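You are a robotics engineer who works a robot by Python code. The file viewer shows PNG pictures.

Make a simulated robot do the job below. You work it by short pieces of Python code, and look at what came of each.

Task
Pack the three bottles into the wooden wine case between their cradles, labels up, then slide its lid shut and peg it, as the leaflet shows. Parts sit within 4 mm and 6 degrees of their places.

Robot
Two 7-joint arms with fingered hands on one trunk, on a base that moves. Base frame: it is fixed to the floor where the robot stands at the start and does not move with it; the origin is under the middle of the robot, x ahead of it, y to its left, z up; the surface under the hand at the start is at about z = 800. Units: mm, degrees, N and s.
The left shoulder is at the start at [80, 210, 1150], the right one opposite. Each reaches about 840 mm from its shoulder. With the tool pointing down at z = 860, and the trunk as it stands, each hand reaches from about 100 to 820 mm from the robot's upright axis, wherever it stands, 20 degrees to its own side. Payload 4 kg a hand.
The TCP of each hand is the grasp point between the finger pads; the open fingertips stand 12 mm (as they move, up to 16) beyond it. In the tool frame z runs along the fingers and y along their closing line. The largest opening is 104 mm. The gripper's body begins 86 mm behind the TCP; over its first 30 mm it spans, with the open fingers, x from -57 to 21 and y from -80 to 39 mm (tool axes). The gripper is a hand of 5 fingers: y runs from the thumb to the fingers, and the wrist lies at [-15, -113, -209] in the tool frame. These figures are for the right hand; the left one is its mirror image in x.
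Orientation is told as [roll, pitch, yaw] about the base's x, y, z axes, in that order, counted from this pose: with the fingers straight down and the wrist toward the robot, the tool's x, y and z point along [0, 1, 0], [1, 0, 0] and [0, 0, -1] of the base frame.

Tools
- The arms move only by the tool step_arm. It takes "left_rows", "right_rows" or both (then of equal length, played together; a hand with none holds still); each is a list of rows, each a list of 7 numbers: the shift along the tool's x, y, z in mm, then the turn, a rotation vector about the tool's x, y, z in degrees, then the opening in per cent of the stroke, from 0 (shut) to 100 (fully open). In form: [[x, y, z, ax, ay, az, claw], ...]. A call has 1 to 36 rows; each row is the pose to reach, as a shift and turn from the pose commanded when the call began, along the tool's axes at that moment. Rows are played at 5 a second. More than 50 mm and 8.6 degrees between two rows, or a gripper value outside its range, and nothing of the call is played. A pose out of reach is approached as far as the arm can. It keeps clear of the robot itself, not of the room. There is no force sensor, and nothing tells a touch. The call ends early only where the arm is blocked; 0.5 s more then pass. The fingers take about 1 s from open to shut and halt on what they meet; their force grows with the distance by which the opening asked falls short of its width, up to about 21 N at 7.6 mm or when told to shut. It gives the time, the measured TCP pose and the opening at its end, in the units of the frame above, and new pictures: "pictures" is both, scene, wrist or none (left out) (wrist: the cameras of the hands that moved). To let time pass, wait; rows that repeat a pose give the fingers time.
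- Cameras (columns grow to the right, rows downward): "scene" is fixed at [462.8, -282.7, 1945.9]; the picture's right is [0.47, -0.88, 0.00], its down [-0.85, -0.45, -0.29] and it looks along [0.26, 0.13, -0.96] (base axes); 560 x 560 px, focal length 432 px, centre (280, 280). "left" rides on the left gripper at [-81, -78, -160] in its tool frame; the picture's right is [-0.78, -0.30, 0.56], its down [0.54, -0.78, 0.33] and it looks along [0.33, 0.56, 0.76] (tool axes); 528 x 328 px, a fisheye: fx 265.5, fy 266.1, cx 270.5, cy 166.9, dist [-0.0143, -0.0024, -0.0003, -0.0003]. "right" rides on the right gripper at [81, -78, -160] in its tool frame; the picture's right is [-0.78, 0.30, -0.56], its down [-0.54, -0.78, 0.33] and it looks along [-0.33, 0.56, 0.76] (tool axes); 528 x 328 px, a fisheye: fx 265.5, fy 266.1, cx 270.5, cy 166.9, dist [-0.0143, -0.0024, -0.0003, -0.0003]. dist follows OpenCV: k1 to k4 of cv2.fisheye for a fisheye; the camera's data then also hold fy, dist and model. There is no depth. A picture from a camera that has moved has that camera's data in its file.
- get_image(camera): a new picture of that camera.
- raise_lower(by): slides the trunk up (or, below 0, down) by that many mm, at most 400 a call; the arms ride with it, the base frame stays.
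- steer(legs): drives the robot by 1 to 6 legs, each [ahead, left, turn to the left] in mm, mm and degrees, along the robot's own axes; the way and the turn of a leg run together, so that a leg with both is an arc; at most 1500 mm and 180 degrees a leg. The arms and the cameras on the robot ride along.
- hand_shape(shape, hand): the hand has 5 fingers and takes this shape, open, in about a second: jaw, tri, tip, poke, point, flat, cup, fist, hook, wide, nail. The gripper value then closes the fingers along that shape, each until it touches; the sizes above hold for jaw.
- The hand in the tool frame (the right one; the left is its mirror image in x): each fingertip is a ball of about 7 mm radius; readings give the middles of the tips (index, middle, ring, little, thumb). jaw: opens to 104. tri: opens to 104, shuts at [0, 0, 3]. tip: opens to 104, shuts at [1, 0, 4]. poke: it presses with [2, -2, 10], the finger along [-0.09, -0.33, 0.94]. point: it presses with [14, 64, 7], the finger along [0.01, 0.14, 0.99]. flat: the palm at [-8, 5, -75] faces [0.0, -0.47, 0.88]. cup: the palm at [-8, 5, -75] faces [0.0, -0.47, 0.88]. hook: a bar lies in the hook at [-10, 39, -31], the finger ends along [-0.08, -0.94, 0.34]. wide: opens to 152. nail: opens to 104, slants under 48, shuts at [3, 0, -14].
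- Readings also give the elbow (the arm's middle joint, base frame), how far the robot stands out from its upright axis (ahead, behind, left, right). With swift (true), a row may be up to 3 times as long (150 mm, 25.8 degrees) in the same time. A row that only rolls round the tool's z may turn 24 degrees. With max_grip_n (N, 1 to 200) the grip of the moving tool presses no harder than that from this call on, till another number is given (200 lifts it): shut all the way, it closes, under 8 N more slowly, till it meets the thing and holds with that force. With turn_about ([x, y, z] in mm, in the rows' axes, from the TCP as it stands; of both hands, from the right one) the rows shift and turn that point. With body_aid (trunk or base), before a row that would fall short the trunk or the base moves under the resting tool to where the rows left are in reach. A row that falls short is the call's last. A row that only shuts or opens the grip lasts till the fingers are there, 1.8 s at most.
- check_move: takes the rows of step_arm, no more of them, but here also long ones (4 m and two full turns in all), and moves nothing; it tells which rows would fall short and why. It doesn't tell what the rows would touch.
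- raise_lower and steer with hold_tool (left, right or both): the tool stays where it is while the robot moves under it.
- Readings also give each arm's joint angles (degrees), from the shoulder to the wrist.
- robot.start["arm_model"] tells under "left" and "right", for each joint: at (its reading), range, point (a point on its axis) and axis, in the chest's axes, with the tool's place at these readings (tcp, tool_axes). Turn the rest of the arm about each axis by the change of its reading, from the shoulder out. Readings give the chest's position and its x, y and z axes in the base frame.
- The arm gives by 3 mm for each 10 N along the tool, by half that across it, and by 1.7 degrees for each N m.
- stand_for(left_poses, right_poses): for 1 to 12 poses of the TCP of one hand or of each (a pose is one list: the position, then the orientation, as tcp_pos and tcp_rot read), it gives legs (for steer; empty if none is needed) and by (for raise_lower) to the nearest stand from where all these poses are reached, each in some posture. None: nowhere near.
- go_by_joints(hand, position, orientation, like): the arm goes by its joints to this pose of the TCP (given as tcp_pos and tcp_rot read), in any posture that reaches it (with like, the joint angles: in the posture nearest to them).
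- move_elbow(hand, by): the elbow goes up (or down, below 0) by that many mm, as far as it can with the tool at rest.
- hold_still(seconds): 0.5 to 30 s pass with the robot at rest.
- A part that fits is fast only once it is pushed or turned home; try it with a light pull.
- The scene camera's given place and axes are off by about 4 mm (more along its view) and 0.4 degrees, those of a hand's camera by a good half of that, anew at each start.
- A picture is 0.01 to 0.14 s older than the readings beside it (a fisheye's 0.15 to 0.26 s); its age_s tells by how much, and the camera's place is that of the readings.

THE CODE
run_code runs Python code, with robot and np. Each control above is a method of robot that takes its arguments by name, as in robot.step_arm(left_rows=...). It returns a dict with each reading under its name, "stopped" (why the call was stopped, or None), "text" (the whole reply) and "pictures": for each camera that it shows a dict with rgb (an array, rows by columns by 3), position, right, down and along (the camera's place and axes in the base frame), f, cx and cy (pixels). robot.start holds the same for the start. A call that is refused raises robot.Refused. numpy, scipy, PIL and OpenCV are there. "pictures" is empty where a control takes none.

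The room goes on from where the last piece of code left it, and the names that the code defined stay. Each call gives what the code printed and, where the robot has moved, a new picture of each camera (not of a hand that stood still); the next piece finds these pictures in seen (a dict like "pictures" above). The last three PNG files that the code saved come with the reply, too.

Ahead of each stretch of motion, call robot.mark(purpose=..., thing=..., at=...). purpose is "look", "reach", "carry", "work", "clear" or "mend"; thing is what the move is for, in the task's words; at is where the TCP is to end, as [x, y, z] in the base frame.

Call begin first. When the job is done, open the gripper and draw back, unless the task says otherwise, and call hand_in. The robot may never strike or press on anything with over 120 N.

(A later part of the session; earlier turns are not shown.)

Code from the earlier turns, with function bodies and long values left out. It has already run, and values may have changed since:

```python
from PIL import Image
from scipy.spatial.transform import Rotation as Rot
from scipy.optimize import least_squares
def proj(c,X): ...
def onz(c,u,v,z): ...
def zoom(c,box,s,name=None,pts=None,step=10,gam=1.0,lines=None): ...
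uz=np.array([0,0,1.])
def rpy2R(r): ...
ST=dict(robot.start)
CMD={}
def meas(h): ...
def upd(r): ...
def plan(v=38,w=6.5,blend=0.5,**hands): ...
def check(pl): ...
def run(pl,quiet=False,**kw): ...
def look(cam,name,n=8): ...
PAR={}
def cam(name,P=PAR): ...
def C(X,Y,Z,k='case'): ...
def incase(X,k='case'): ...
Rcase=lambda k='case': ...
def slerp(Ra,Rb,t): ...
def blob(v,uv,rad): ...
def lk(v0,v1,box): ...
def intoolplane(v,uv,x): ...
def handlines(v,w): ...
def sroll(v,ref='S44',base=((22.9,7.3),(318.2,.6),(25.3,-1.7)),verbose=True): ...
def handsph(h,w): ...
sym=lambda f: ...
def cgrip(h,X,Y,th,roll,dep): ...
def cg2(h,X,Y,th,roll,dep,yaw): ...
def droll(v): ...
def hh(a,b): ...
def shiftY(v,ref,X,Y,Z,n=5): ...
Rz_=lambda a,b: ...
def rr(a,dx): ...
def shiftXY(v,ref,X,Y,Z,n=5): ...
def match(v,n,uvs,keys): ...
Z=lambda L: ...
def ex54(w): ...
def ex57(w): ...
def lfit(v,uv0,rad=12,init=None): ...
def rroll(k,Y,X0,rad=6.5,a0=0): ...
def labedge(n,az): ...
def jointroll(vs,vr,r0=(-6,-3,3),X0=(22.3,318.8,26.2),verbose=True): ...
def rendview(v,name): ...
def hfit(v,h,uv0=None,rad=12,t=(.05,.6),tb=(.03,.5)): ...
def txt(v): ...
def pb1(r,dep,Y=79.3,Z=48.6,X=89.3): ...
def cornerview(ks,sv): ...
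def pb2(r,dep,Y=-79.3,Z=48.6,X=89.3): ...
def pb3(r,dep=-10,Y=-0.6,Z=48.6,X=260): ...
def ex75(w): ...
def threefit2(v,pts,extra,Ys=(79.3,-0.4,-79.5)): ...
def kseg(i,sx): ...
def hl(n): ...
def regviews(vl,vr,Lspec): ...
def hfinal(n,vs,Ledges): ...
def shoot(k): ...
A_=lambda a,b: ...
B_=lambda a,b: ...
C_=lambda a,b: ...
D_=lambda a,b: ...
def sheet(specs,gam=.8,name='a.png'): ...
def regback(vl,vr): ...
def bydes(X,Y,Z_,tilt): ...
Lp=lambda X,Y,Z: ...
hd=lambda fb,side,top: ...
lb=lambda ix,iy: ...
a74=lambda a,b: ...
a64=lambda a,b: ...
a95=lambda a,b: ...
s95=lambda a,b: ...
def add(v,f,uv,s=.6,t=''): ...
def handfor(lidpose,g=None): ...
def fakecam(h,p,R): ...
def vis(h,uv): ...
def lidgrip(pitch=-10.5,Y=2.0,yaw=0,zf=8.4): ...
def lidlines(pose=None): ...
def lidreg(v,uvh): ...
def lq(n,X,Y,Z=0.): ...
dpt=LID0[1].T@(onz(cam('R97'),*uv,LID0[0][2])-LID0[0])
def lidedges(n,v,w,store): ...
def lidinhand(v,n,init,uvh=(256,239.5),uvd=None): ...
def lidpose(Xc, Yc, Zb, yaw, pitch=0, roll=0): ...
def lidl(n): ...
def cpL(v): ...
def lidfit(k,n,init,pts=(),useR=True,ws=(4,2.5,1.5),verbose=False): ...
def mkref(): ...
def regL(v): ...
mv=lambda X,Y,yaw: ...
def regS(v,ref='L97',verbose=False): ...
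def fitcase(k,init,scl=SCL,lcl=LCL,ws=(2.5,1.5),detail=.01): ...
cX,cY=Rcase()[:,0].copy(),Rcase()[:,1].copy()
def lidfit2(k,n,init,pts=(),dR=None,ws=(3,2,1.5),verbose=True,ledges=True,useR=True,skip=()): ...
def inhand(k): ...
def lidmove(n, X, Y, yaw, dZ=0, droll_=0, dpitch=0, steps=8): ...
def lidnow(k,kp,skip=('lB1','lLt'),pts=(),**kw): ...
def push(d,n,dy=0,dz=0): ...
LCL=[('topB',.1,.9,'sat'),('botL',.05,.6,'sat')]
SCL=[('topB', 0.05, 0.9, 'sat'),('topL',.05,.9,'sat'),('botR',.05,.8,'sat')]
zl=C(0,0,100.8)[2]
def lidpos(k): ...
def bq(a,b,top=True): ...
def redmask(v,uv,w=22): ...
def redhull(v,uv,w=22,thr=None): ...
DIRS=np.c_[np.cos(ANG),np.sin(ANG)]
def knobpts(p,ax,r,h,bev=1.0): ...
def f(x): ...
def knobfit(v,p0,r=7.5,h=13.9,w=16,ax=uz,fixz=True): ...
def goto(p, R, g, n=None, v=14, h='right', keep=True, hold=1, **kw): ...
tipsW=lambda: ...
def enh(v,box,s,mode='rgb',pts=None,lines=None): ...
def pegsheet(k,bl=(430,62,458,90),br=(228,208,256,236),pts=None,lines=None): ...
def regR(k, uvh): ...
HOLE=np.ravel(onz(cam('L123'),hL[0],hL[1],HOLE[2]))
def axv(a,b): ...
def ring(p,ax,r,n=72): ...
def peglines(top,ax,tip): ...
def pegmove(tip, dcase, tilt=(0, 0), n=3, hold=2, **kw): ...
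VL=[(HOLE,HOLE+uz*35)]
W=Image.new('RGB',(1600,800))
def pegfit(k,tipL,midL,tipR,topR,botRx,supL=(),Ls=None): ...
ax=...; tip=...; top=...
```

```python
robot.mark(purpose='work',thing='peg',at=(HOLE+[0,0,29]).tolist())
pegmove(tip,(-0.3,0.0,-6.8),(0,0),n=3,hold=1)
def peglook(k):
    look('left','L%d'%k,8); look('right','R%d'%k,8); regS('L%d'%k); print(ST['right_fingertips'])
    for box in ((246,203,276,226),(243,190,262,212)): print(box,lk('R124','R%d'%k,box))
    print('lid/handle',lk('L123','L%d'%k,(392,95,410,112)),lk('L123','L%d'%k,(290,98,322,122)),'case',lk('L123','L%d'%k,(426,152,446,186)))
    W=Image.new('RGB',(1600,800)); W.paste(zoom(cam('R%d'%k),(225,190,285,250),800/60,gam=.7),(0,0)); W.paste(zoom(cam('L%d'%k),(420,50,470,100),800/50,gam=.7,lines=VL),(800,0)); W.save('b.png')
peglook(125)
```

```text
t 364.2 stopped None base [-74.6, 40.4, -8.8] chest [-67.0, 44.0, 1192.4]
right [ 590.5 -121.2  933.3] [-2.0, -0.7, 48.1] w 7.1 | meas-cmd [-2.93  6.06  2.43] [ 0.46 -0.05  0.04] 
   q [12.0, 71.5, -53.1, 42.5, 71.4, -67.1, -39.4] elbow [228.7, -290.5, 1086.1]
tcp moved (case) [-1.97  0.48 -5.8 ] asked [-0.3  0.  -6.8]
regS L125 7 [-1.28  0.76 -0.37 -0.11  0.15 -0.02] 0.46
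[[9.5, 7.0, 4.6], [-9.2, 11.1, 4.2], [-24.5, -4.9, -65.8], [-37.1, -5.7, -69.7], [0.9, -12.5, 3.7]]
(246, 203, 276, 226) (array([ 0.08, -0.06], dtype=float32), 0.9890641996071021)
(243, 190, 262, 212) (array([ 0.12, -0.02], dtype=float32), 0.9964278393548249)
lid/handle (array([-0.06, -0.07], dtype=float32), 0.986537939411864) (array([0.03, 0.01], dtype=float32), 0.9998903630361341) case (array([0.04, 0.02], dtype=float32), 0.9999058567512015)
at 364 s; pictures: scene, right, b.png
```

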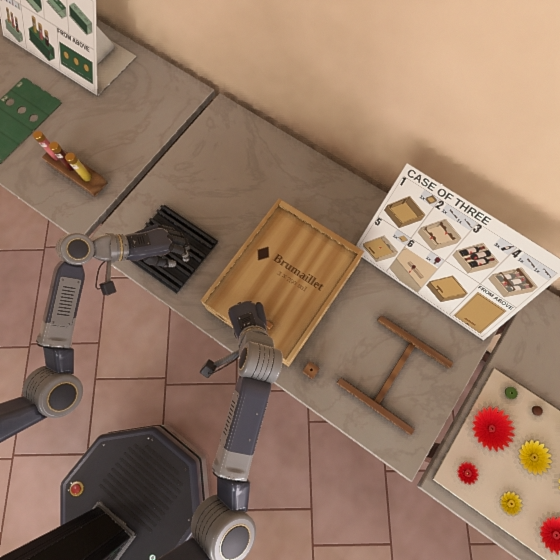

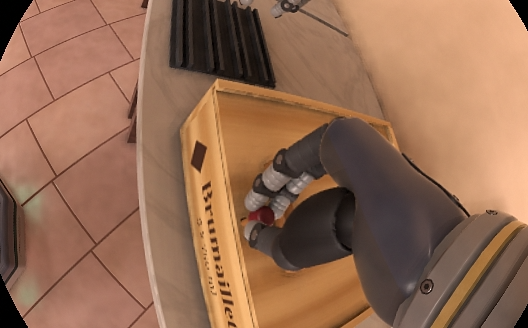

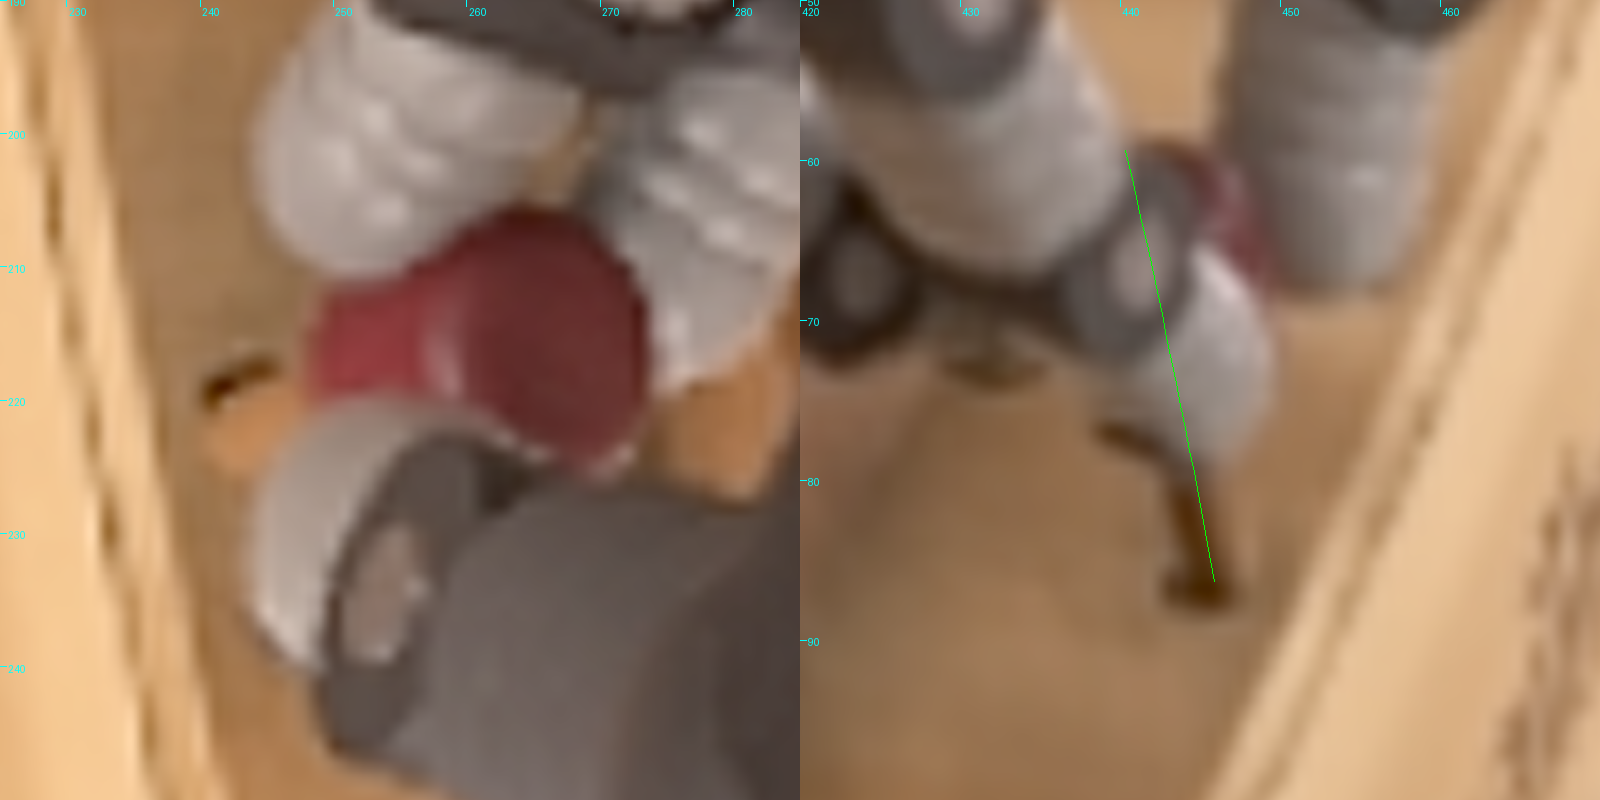

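```python
tip=tip+Rcase()@np.array([-1.5,0,-5.8])
robot.mark(purpose='work',thing='peg',at=(HOLE+[0,0,21]).tolist())
pegmove(tip,(1.2,0.3,-8.5),(0,0),n=3,hold=1)
peglook(126)
```

```text
t 365.5 stopped None base [-74.7, 40.4, -8.8] chest [-68.1, 43.8, 1191.7]
right [ 591.7 -122.3  924.5] [-2.0, -0.7, 48.2] w 6.4 | meas-cmd [-2.96  4.8   2.13] [ 0.46 -0.05  0.14] 
   q [11.6, 70.9, -52.9, 41.5, 71.4, -66.4, -40.4] elbow [228.7, -285.0, 1081.4]
tcp moved (case) [ 1.32 -0.95 -8.8 ] asked [ 1.2  0.3 -8.5]
regS L126 7 [-1.44  0.89 -0.28 -0.06  0.11  0.01] 0.45
[[9.5, 7.0, 4.6], [-9.8, 10.7, 4.6], [-24.5, -4.9, -65.8], [-37.1, -5.7, -69.7], [1.1, -11.2, 3.1]]
(246, 203, 276, 226) (array([ 0.78, -0.15], dtype=float32), 0.9544511496753538)
(243, 190, 262, 212) (array([0.02, 0.84], dtype=float32), 0.9781255442055102)
lid/handle (array([-0.19, -0.27], dtype=float32), 0.9595574803291774) (array([-0.05, -0.02], dtype=float32), 0.9998264849547825) case (array([-0.1 , -0.05], dtype=float32), 0.9995458833315672)
at 365 s; pictures: scene, right, b.png
```

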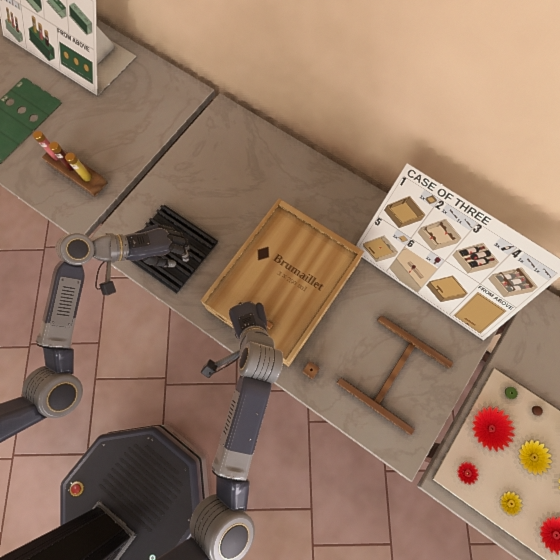

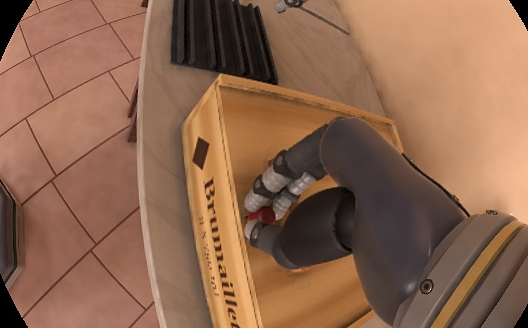

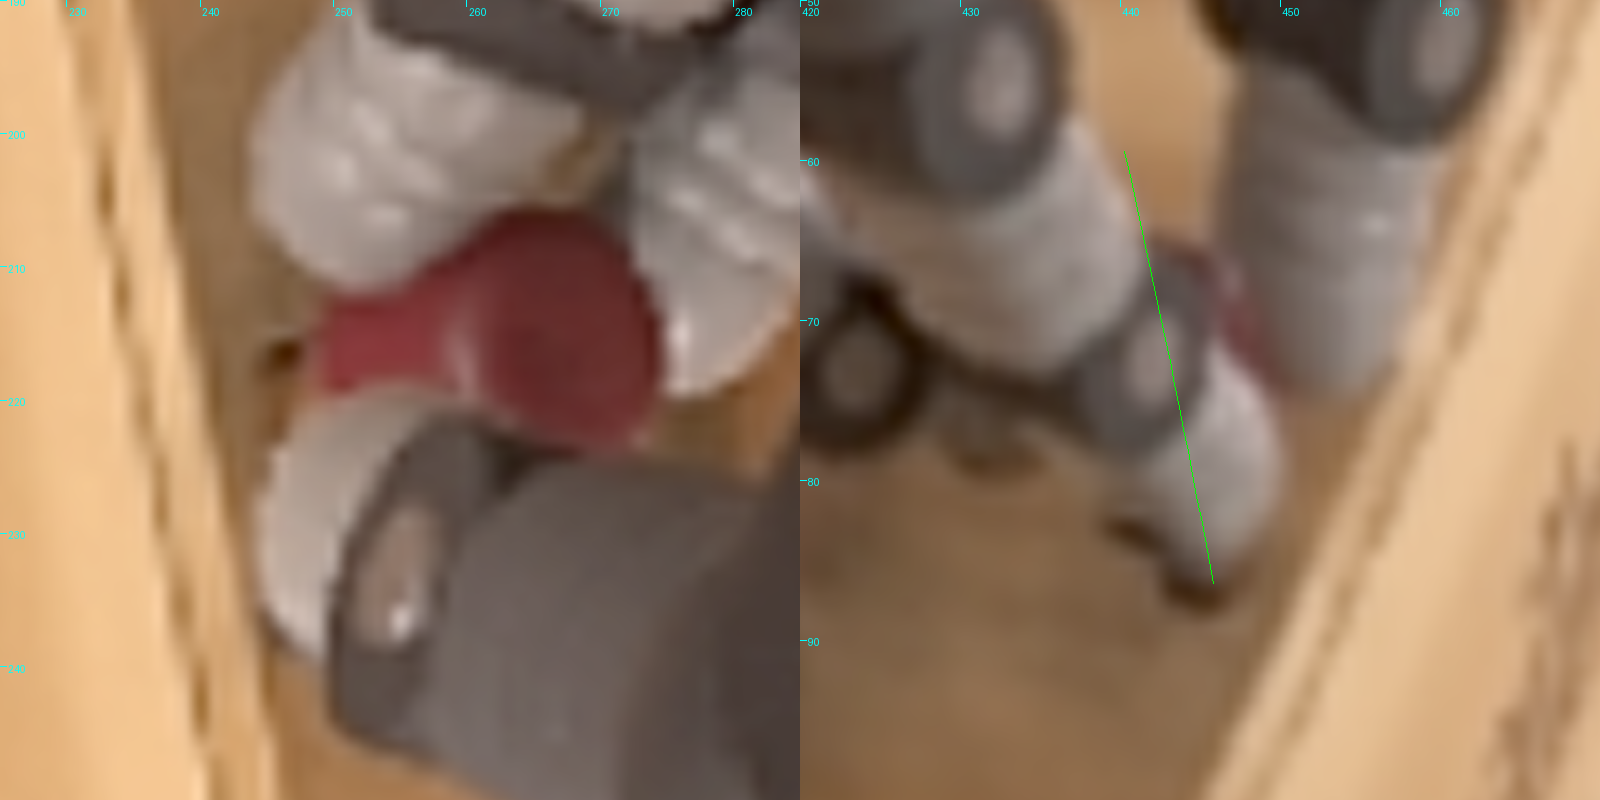

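```python
tip=tip+Rcase()@np.array([1,0,-8.8])
robot.mark(purpose='work',thing='peg',at=(HOLE+[0,0,11]).tolist())
pegmove(tip,(0.0,0.3,-10.3),(0,0),n=4,hold=1)
peglook(127)
```

```text
t 366.5 stopped None base [-74.7, 40.4, -8.8] chest [-69.3, 44.3, 1192.1]
right [ 592.4 -120.7  920.1] [-2.0, -0.8, 48.1] w 8.0 | meas-cmd [-2.3   6.1   8.03] [ 0.53 -0.12  0.04] 
   q [11.4, 70.3, -52.7, 41.0, 71.2, -65.6, -41.0] elbow [228.8, -286.2, 1081.1]
tcp moved (case) [ 0.51  1.67 -4.4 ] asked [  0.    0.3 -10.3]
regS L127 7 [-0.21  0.84 -0.93 -0.08 -0.08 -0.06] 0.35
[[9.5, 7.0, 4.6], [-8.7, 9.3, 2.3], [-24.5, -4.9, -65.8], [-37.1, -5.7, -69.7], [0.7, -12.1, 1.9]]
(246, 203, 276, 226) (array([1.36, 0.49], dtype=float32), 0.9439404868087847)
(243, 190, 262, 212) (array([0.68, 1.14], dtype=float32), 0.9662668059795021)
lid/handle (array([-0.54,  0.33], dtype=float32), 0.9258121638362214) (array([-0.22,  0.46], dtype=float32), 0.9991336112121754) case (array([-0.73,  0.24], dtype=float32), 0.9984074744305201)
at 367 s; pictures: scene, right, b.png
```

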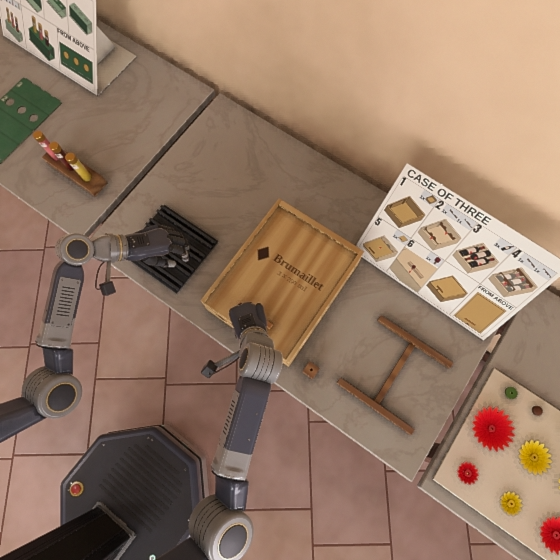

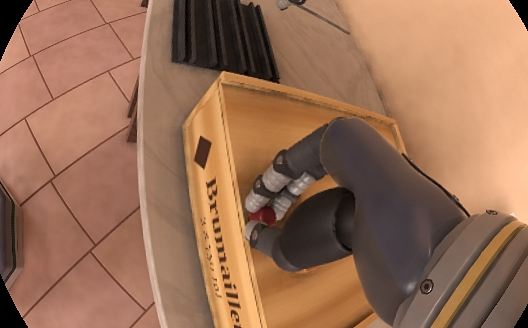

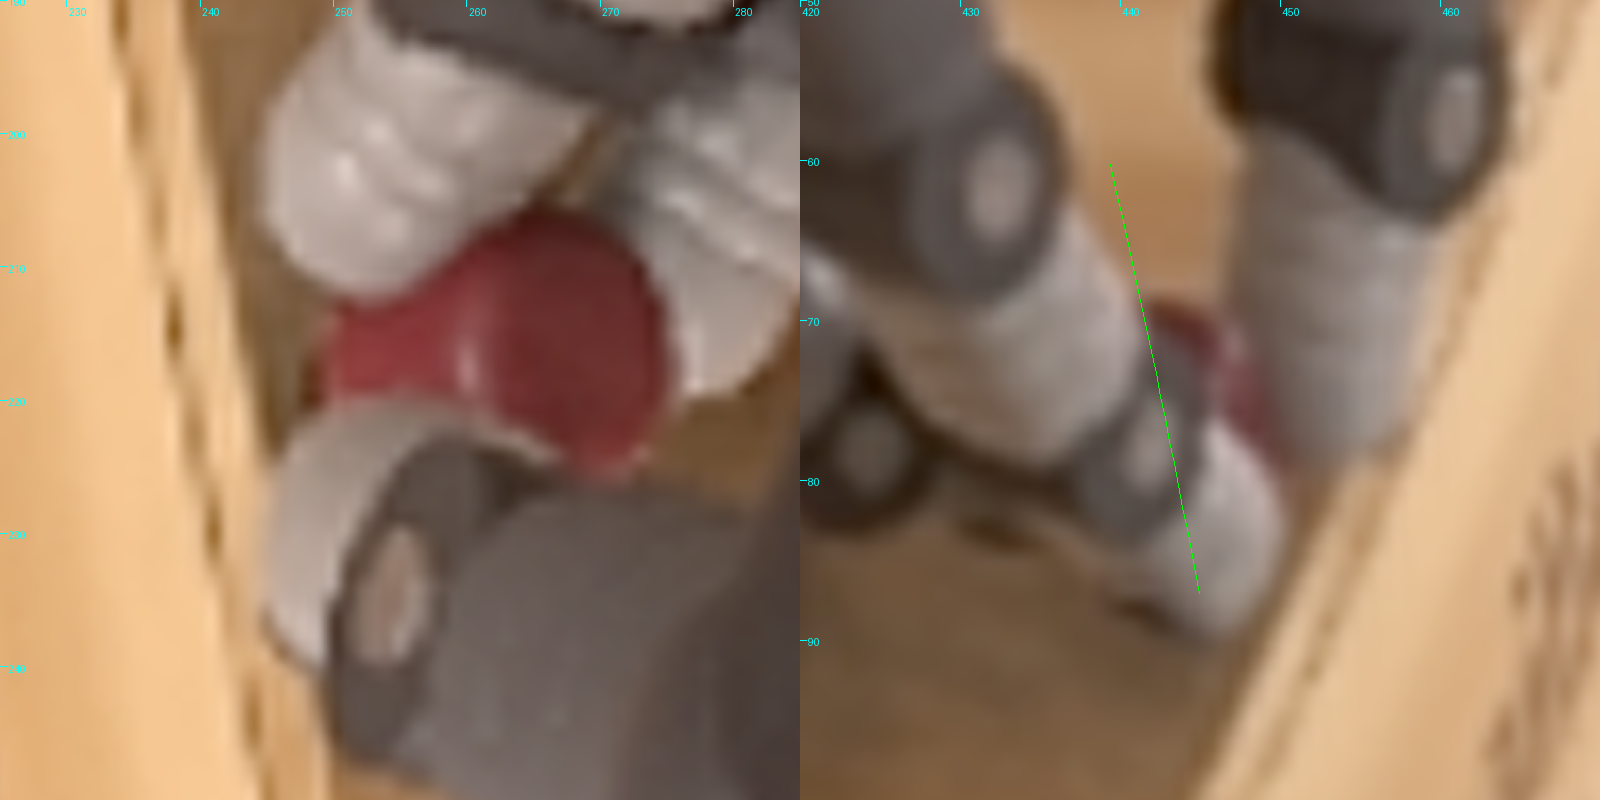

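```python
pc,Rc_,g=CMD['right']
robot.mark(purpose='clear',thing='peg',at=(HOLE+[0,0,50]).tolist())
p1=pc+uz*5.7
Rk=rpy2R([0,-3,48])
run({'right':[(p1,Rc_,0),(p1,Rc_,27),(p1+uz*2,Rc_,28),(p1+uz*14,Rc_,30),(p1+uz*27,slerp(Rc_,Rk,.6),34),(p1+uz*32,Rk,36)]},max_grip_n=200)
r=upd(robot.hand_shape(shape='poke',hand='right')); print(ST['right_fingertips'],ST['right_width'])
look('left','L128',8); look('right','R128',8); regS('L128')
W=Image.new('RGB',(1600,800)); W.paste(zoom(cam('R128'),(205,170,305,270),8,gam=.7,pts=tipsW()+[HOLE]),(0,0)); W.paste(zoom(cam('L128'),(415,35,480,100),800/65,gam=.7,lines=VL),(800,0)); W.save('b.png')
```

```text
t 368.9 stopped None base [-74.6, 40.4, -8.8] chest [-67.6, 44.7, 1192.4]
right [ 594.8 -121.8  951.6] [0.3, -3.2, 48.1] w 37.8 | meas-cmd [0.1  5.   1.83] [0.35 0.09 0.12] 
   q [12.3, 72.2, -49.9, 42.0, 73.2, -68.7, -40.4] elbow [233.1, -293.3, 1089.1]
[[2.3, 3.3, 3.9], [-8.3, -4.8, -41.7], [-25.6, -6.7, -52.8], [-39.0, -9.5, -56.5], [11.2, 0.8, -37.4]] 0.0
regS L128 7 [-0.41  0.02 -0.01  0.01  0.24 -0.01] 0.52
at 371 s; pictures: scene, right, b.png
```

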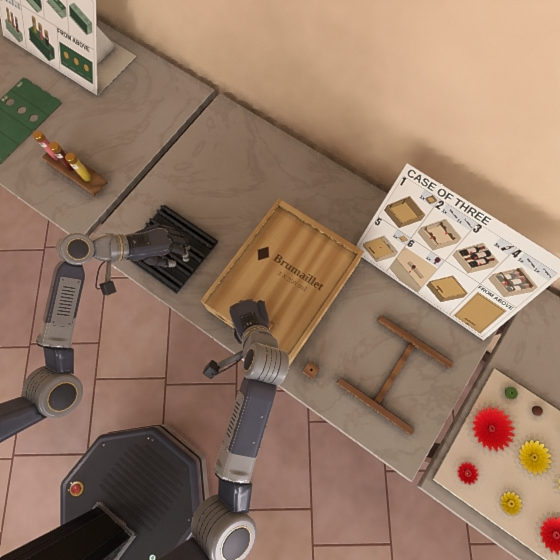

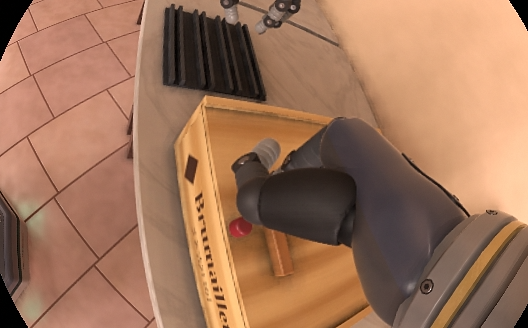

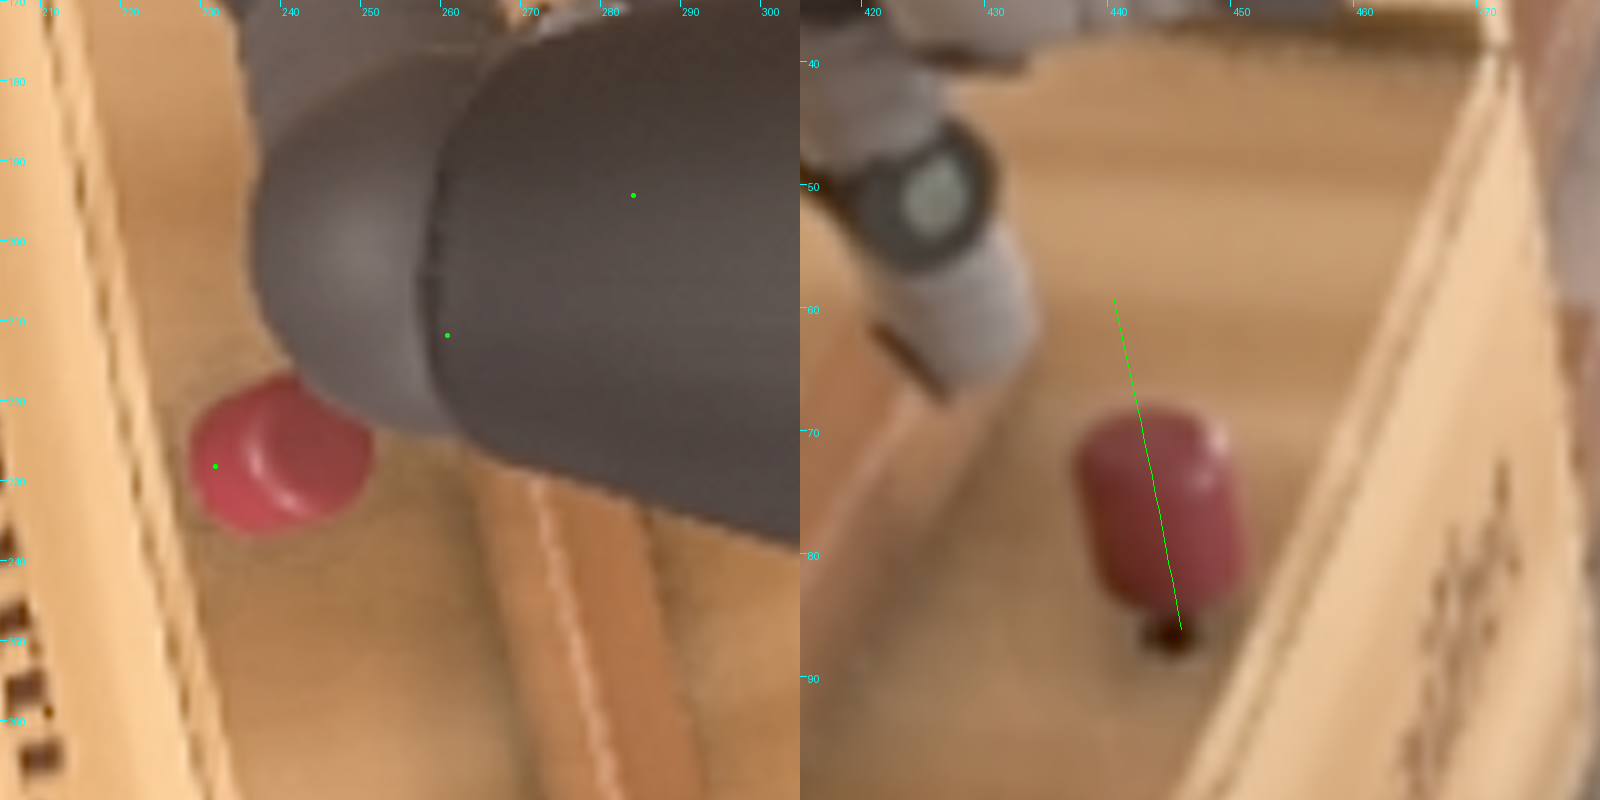

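```python
print(proj(cam('L128'),np.array(tipsW())),incase(tipsW()[0])-incase(HOLE))
def knobL(v,z0=20):
    c=cam(v); Hh=(redhull(v,proj(c,HOLE+uz*(z0-6)),16)@DIRS.T).max(0)
    g=lambda x:(proj(c,knobpts(HOLE+cX*x[0]+uz*x[1],uz,x[2],x[3],bev=1.5))@DIRS.T).max(0)-Hh
    q=least_squares(g,[0,z0,7.5,13],loss='soft_l1',f_scale=.4); print(v,'dX,top,r,h',q.x,'bottom',(q.x[1]-q.x[3]).round(2),'rms',np.sqrt((q.fun**2).mean()).round(2)); return q.x
kx=knobL('L128')
print({k:ST[k] for k in ST if k.startswith('right')})
zoom(cam('L128'),(370,0,490,110),8,name='b.png',gam=.7,pts=tipsW())
zoom(cam('R128'),(200,100,400,290),5,name='c.png',gam=.6,pts=tipsW())
```

```text
[[435.94  52.45]
 [426.21   7.71]
 [415.46  -4.61]
 [409.82  -9.48]
 [434.38  16.43]] [ 2.14  3.22 44.77]
L128 dX,top,r,h [-0.03 20.28  6.58 16.75] bottom 3.53 rms 0.5
{'right_tcp_pos': [594.8, -121.8, 951.5], 'right_tcp_rot': [0.2, -3.2, 48.1], 'right_width': 0.0, 'right_shape': 'poke', 'right_fingertips': [[2.3, 3.3, 3.9], [-8.3, -4.8, -41.7], [-25.6, -6.7, -52.8], [-39.0, -9.5, -56.5], [11.2, 0.8, -37.4]], 'right_joint angles': [12.3, 72.2, -50.0, 42.0, 73.2, -68.7, -40.4], 'right_elbow': [234.4, -291.6, 1086.3], "right joints allow a turn about the tool's z of": [130.0, -20.0]}
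at 371 s; pictures: b.png, c.png
```

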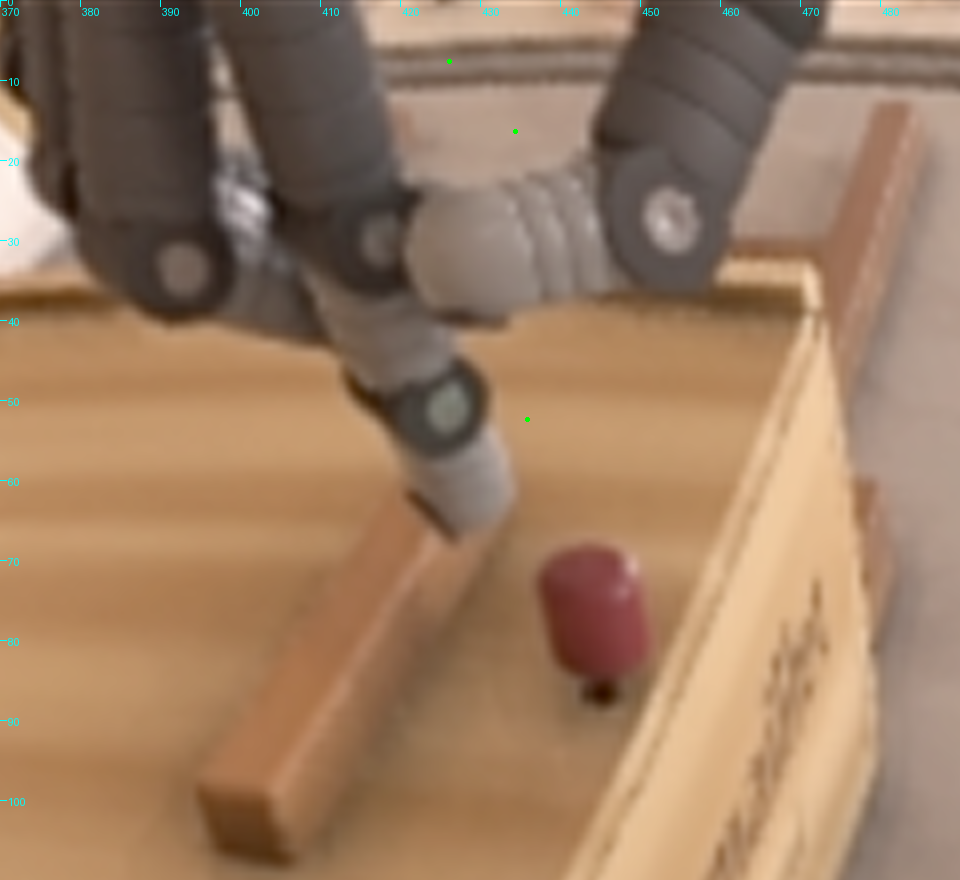

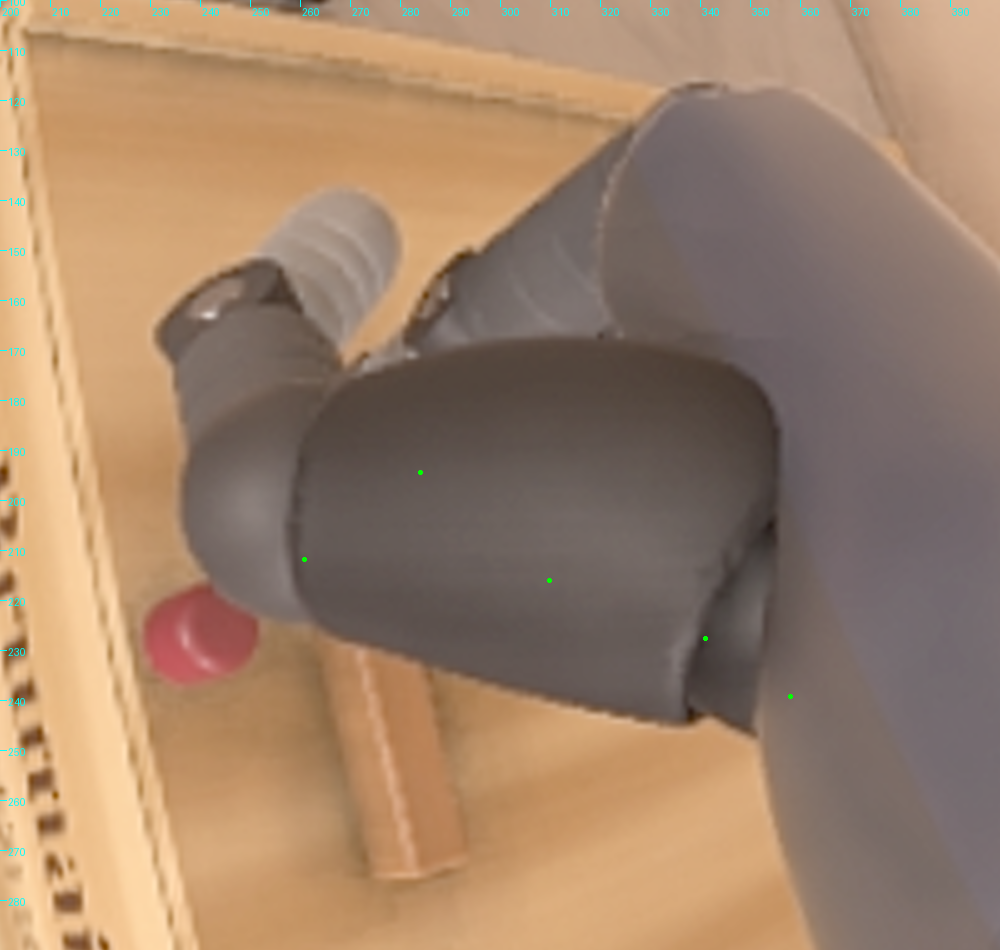

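```python
CMD['right']=(CMD['right'][0],CMD['right'][1],100)
Rk=rpy2R([0,-7,48]); ballT=np.array([2.6,0.3,3.4])
tgt=HOLE+cX*0.8+uz*(20.3+7+4)-Rk@ballT
robot.mark(purpose='reach',thing='peg',at=tgt.tolist())
goto(tgt,Rk,100,n=3,hold=1)
look('left','L129',8); look('right','R129',8); regS('L129'); print(ST['right_fingertips'],incase(tipsW()[0])-incase(HOLE))
kx=knobL('L129')
W=Image.new('RGB',(1600,800)); W.paste(zoom(cam('R129'),(205,170,305,270),8,gam=.7,pts=tipsW()+[HOLE]),(0,0)); W.paste(zoom(cam('L129'),(415,35,480,100),800/65,gam=.7,lines=VL,pts=tipsW()),(800,0)); W.save('b.png')
```

```text
t 371.6 stopped None base [-74.6, 40.4, -8.8] chest [-66.6, 43.8, 1189.8]
right [ 593.7 -123.3  937.7] [0.3, -7.1, 48.1] w 0.0 | meas-cmd [-1.37  4.65  1.76] [0.55 0.16 0.26] 
   q [14.7, 69.5, -50.9, 44.4, 75.9, -65.1, -42.5] elbow [224.9, -299.5, 1072.0]
regS L129 7 [-1.09 -0.16  0.27  0.06  0.26 -0.02] 0.44
[[2.3, 0.4, 3.5], [-9.6, -3.9, -46.6], [-24.5, -7.0, -54.9], [-38.3, -9.0, -61.4], [6.1, -3.4, -40.5]] [-0.33 -0.58 31.26]
L129 dX,top,r,h [-0.49 19.85  6.94 14.32] bottom 5.53 rms 0.46
at 372 s; pictures: scene, right, b.png
```

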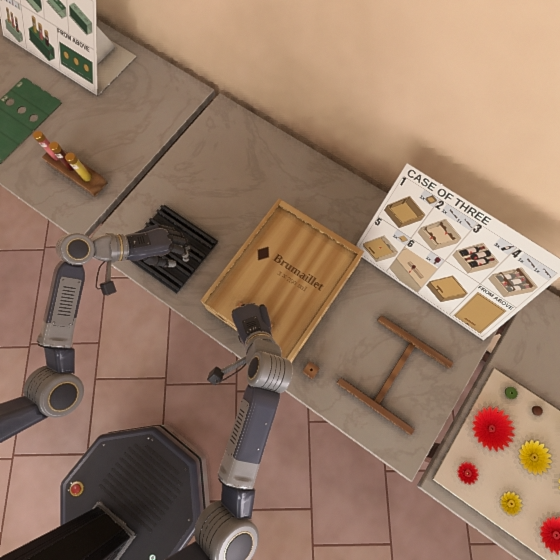

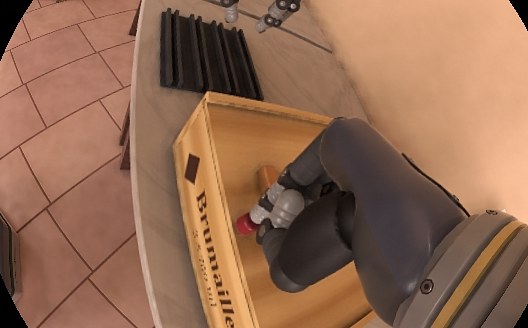

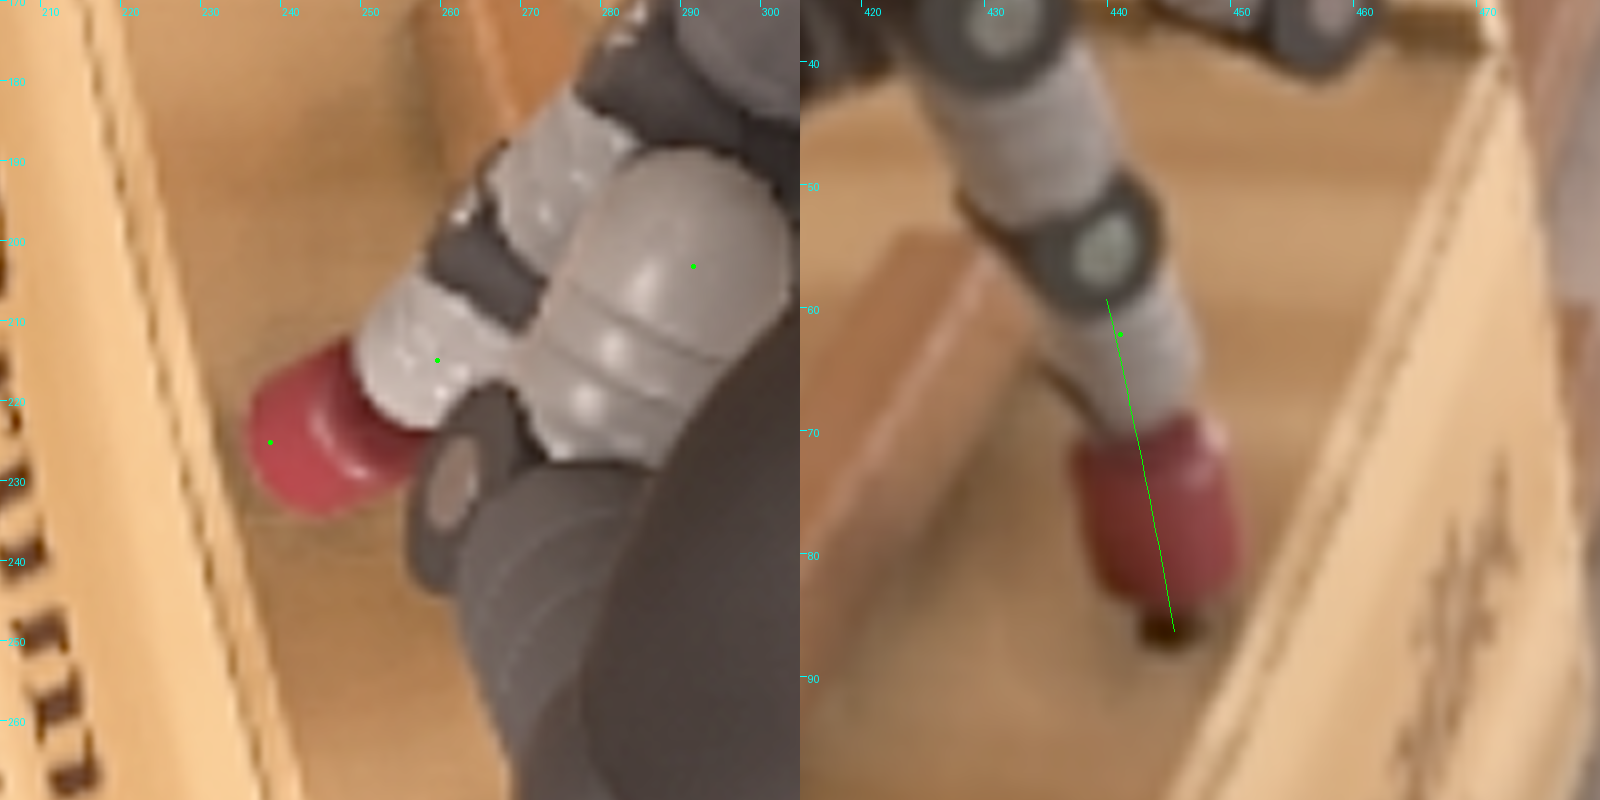

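```python
robot.mark(purpose='work',thing='peg',at=(meas('right')[0]-uz*11).tolist())
z0=meas('right')[0][2]
def press(d,n=4,k=None,dxy=(0,0)):
    pegmove(HOLE,(dxy[0],dxy[1],-d),(0,0),n=n,hold=2)
    look('left','L%d'%k,8); look('right','R%d'%k,4); regS('L%d'%k); print(ST['right_fingertips'][0],'ball',incase(tipsW()[0])-incase(HOLE))
    knobL('L%d'%k,17)
    W=Image.new('RGB',(1600,800)); W.paste(zoom(cam('R%d'%k),(205,170,305,270),8,gam=.7,pts=tipsW()+[HOLE]),(0,0)); W.paste(zoom(cam('L%d'%k),(415,35,480,100),800/65,gam=.7,lines=VL,pts=tipsW()),(800,0)); W.save('b.png')
press(14,k=130,dxy=(1.0,0.3))
```

```text
t 373.2 stopped None base [-74.6, 40.4, -8.8] chest [-68.7, 44.3, 1189.7]
right [ 594.3 -121.2  928.9] [0.2, -7.4, 48.1] w 0.0 | meas-cmd [-1.8   6.57  6.96] [ 0.71 -0.11  0.25] 
   q [14.2, 68.6, -50.5, 43.3, 75.9, -64.0, -43.8] elbow [222.7, -297.3, 1067.4]
tcp moved (case) [ 0.35  2.16 -8.8 ] asked [  1.    0.3 -14. ]
regS L130 7 [-0.38  1.67 -0.19 -0.04 -0.05 -0.02] 0.28
[1.7, 0.0, 3.4] ball [ 0.29  0.9  22.5 ]
L130 dX,top,r,h [-0.49 12.94  7.17 11.11] bottom 1.83 rms 0.34
at 373 s; pictures: scene, right, b.png
```

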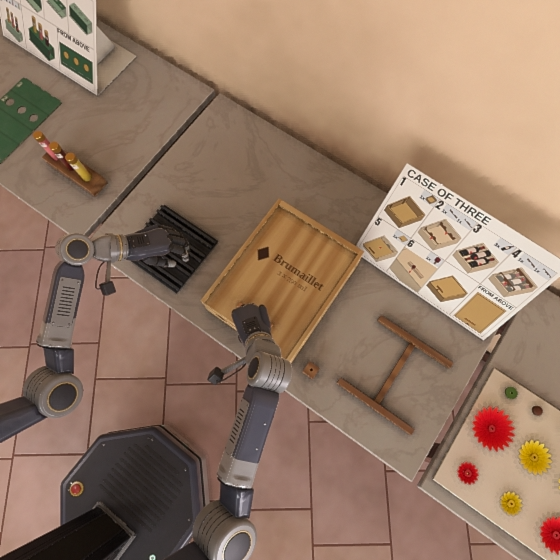

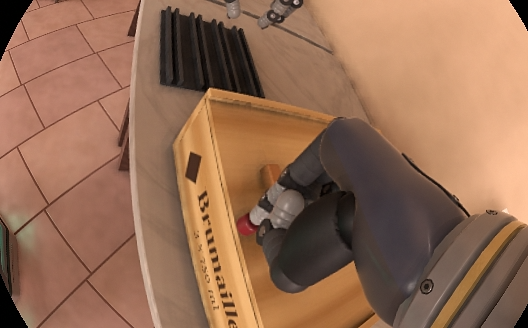

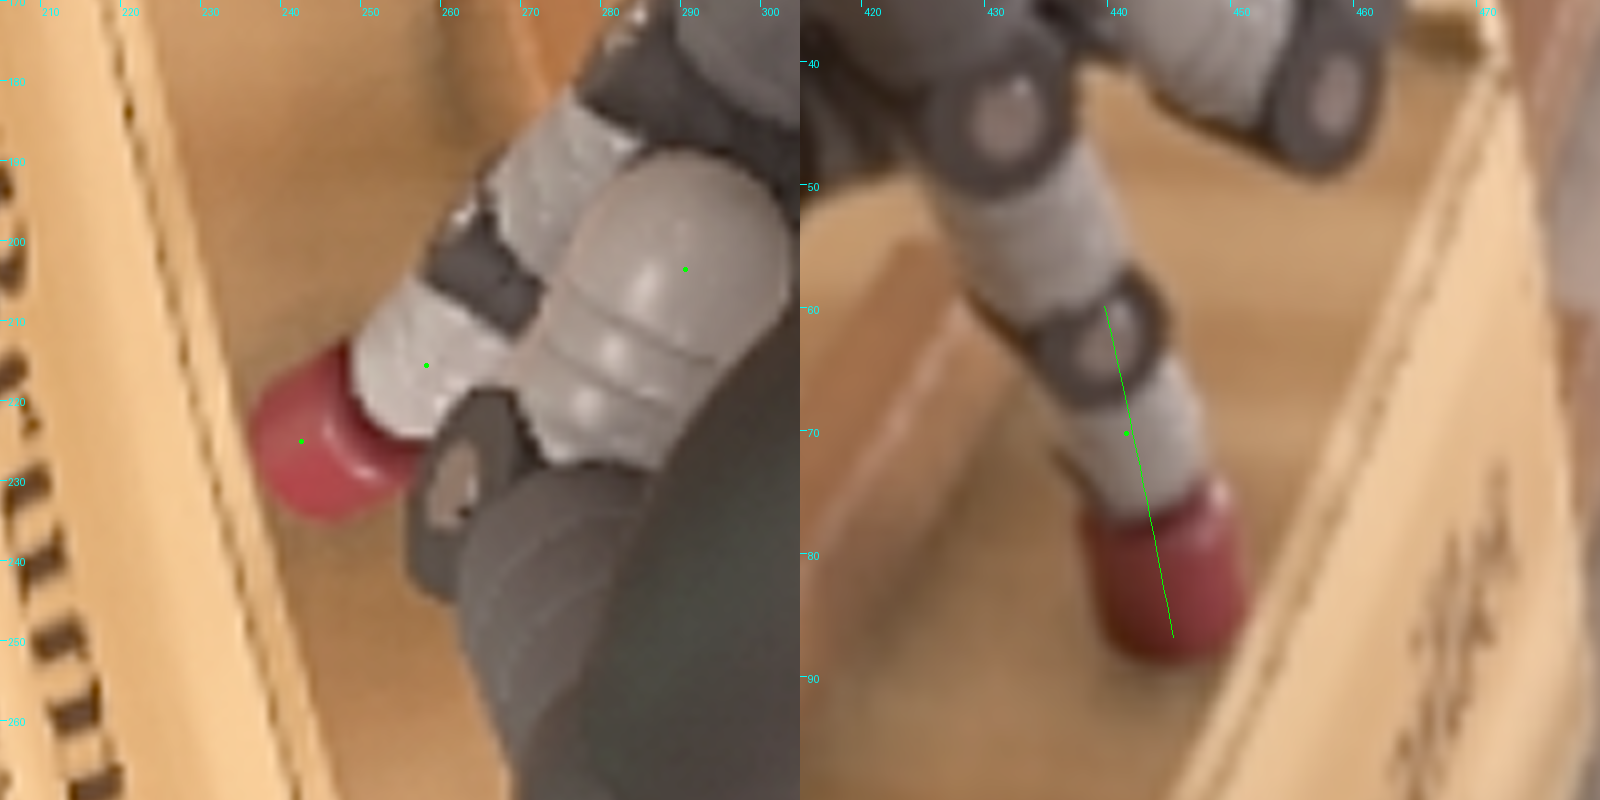

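```python
robot.mark(purpose='work',thing='peg',at=(meas('right')[0]-uz*2.5).tolist())
press(7,n=3,k=131,dxy=(0,-0.5))
print(lk('L130','L131',(437,78,453,92)),lk('L130','L131',(426,152,446,186)),lk('L130','L131',(392,95,410,112)))
```

```text
t 374.3 stopped None base [-74.6, 40.4, -8.8] chest [-69.2, 45.0, 1189.1]
right [ 595.7 -120.2  927.5] [0.1, -7.7, 48.0] w 0.0 | meas-cmd [-0.34  8.07 12.56] [ 0.86 -0.39  0.14] 
   q [13.8, 68.4, -50.2, 42.5, 76.1, -63.5, -44.6] elbow [223.0, -292.7, 1065.1]
tcp moved (case) [ 1.28  1.15 -1.4 ] asked [-0.  -0.5 -7. ]
regS L131 7 [-0.95  1.65  0.17 -0.02 -0.08 -0.04] 0.33
[3.2, -1.5, 2.3] ball [-0.58  1.61 21.99]
L131 dX,top,r,h [-0.3  10.17  7.04 10.26] bottom -0.08 rms 0.34
(array([-0.6 ,  1.04], dtype=float32), 0.9846270734997126) (array([-0.39,  0.06], dtype=float32), 0.9983919574313804) (array([-0.14,  0.34], dtype=float32), 0.9934463356974911)
at 374 s; pictures: scene, b.png
```

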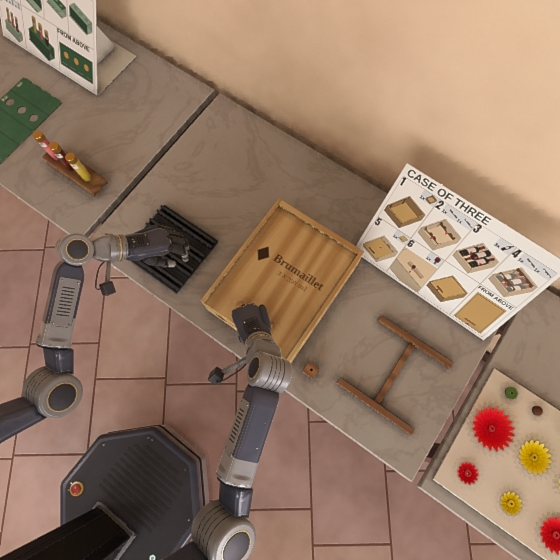

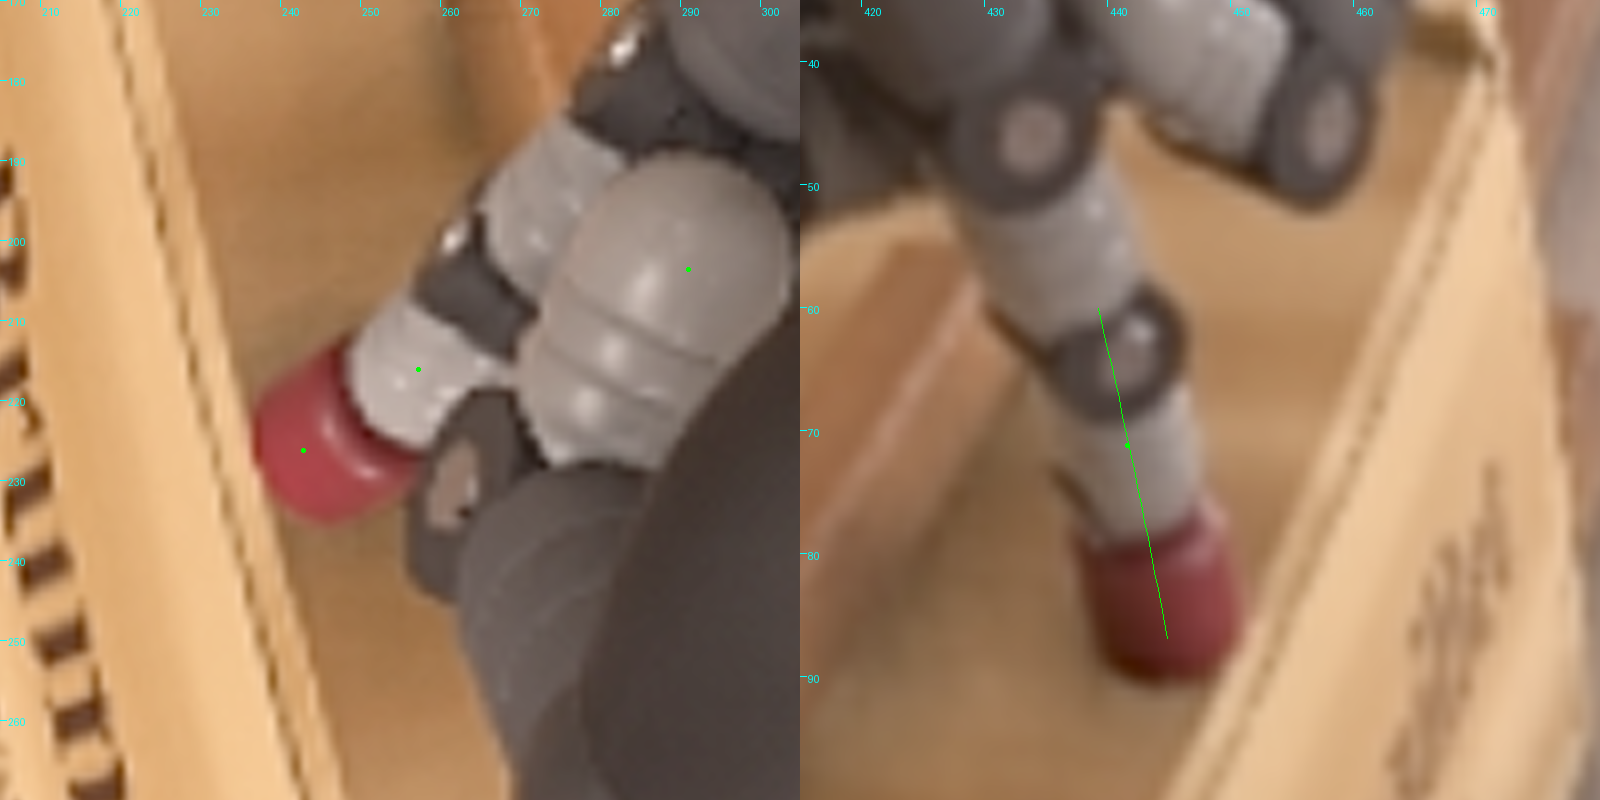

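```python
pc,Rc_,g=CMD['right']
Rb=rpy2R([0,-10,15]); pb=np.array([470,-190,1010.])
robot.mark(purpose='clear',thing='peg',at=pb.tolist())
pl=plan(right=[(pc+uz*22,Rc_,100,12),(pc+uz*65+[-10,-8,0],Rc_,100),(pb,Rb,100)],v=40,w=7)
check(pl); run(pl)
r=upd(robot.hand_shape(shape='jaw',hand='right'))
shoot(132); regS('L132'); knobL('L132',13)
print('case moved',fitcase(132,PAR['case'],SCL,LCL,detail=0)-fitcase(117,PAR['case'],SCL,LCL,detail=0))
for v in ('L132','S132'):
    b=blob(v,blob(v,proj(cam(v),C(dpt[0],dpt[1],100.8)),13),12); print(v,'diamond',incase(np.ravel(onz(cam(v),b[0],b[1],zl)))-np.r_[dpt[:2],0])
zoom(cam('L132'),(220,0,528,260),4,name='b.png',gam=.8,step=20)
zoom(cam('S132'),(170,170,420,440),4.0,name='a.png',gam=.8)
zoom(cam('L132'),(425,60,470,105),16,name='c.png',gam=.8,lines=[(q,q+uz*.1) for q in ring(HOLE,uz,7.5,24)]+[(q,q+uz*.1) for q in ring(HOLE+uz*13,uz,7,24)])
```

```text
10 rows: every row is in reach
right fingertips at the last pose, as now bent (base frame): [[467.0, -183.0, 1009.0], [460.0, -198.0, 1057.0], [460.0, -215.0, 1065.0], [460.0, -227.0, 1070.0], [457.0, -183.0, 1051.0]]
t 376.8 stopped None base [-74.6, 40.4, -8.8] chest [-68.4, 43.7, 1188.0]
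right [ 469.  -186.4 1010.1] [0.4, -10.1, 15.1] w 0.0 | meas-cmd [-1.   3.6  0.1] [0.41 0.01 0.17] 
   q [41.2, 58.9, -56.7, 99.6, 47.7, -77.3, 13.2] elbow [122.0, -378.6, 1026.3]
regS L132 7 [ 0.47  0.4  -0.32  0.03  0.06 -0.02] 0.4
L132 dX,top,r,h [-0.36 14.23  6.9  13.98] bottom 0.25 rms 0.16
case moved [ 0.22 -0.09 -0.02]
L132 diamond [  2.42   0.55 100.8 ]
S132 diamond [  2.63   1.93 100.8 ]
at 378 s; pictures: scene, right, b.png, a.png, c.png
```

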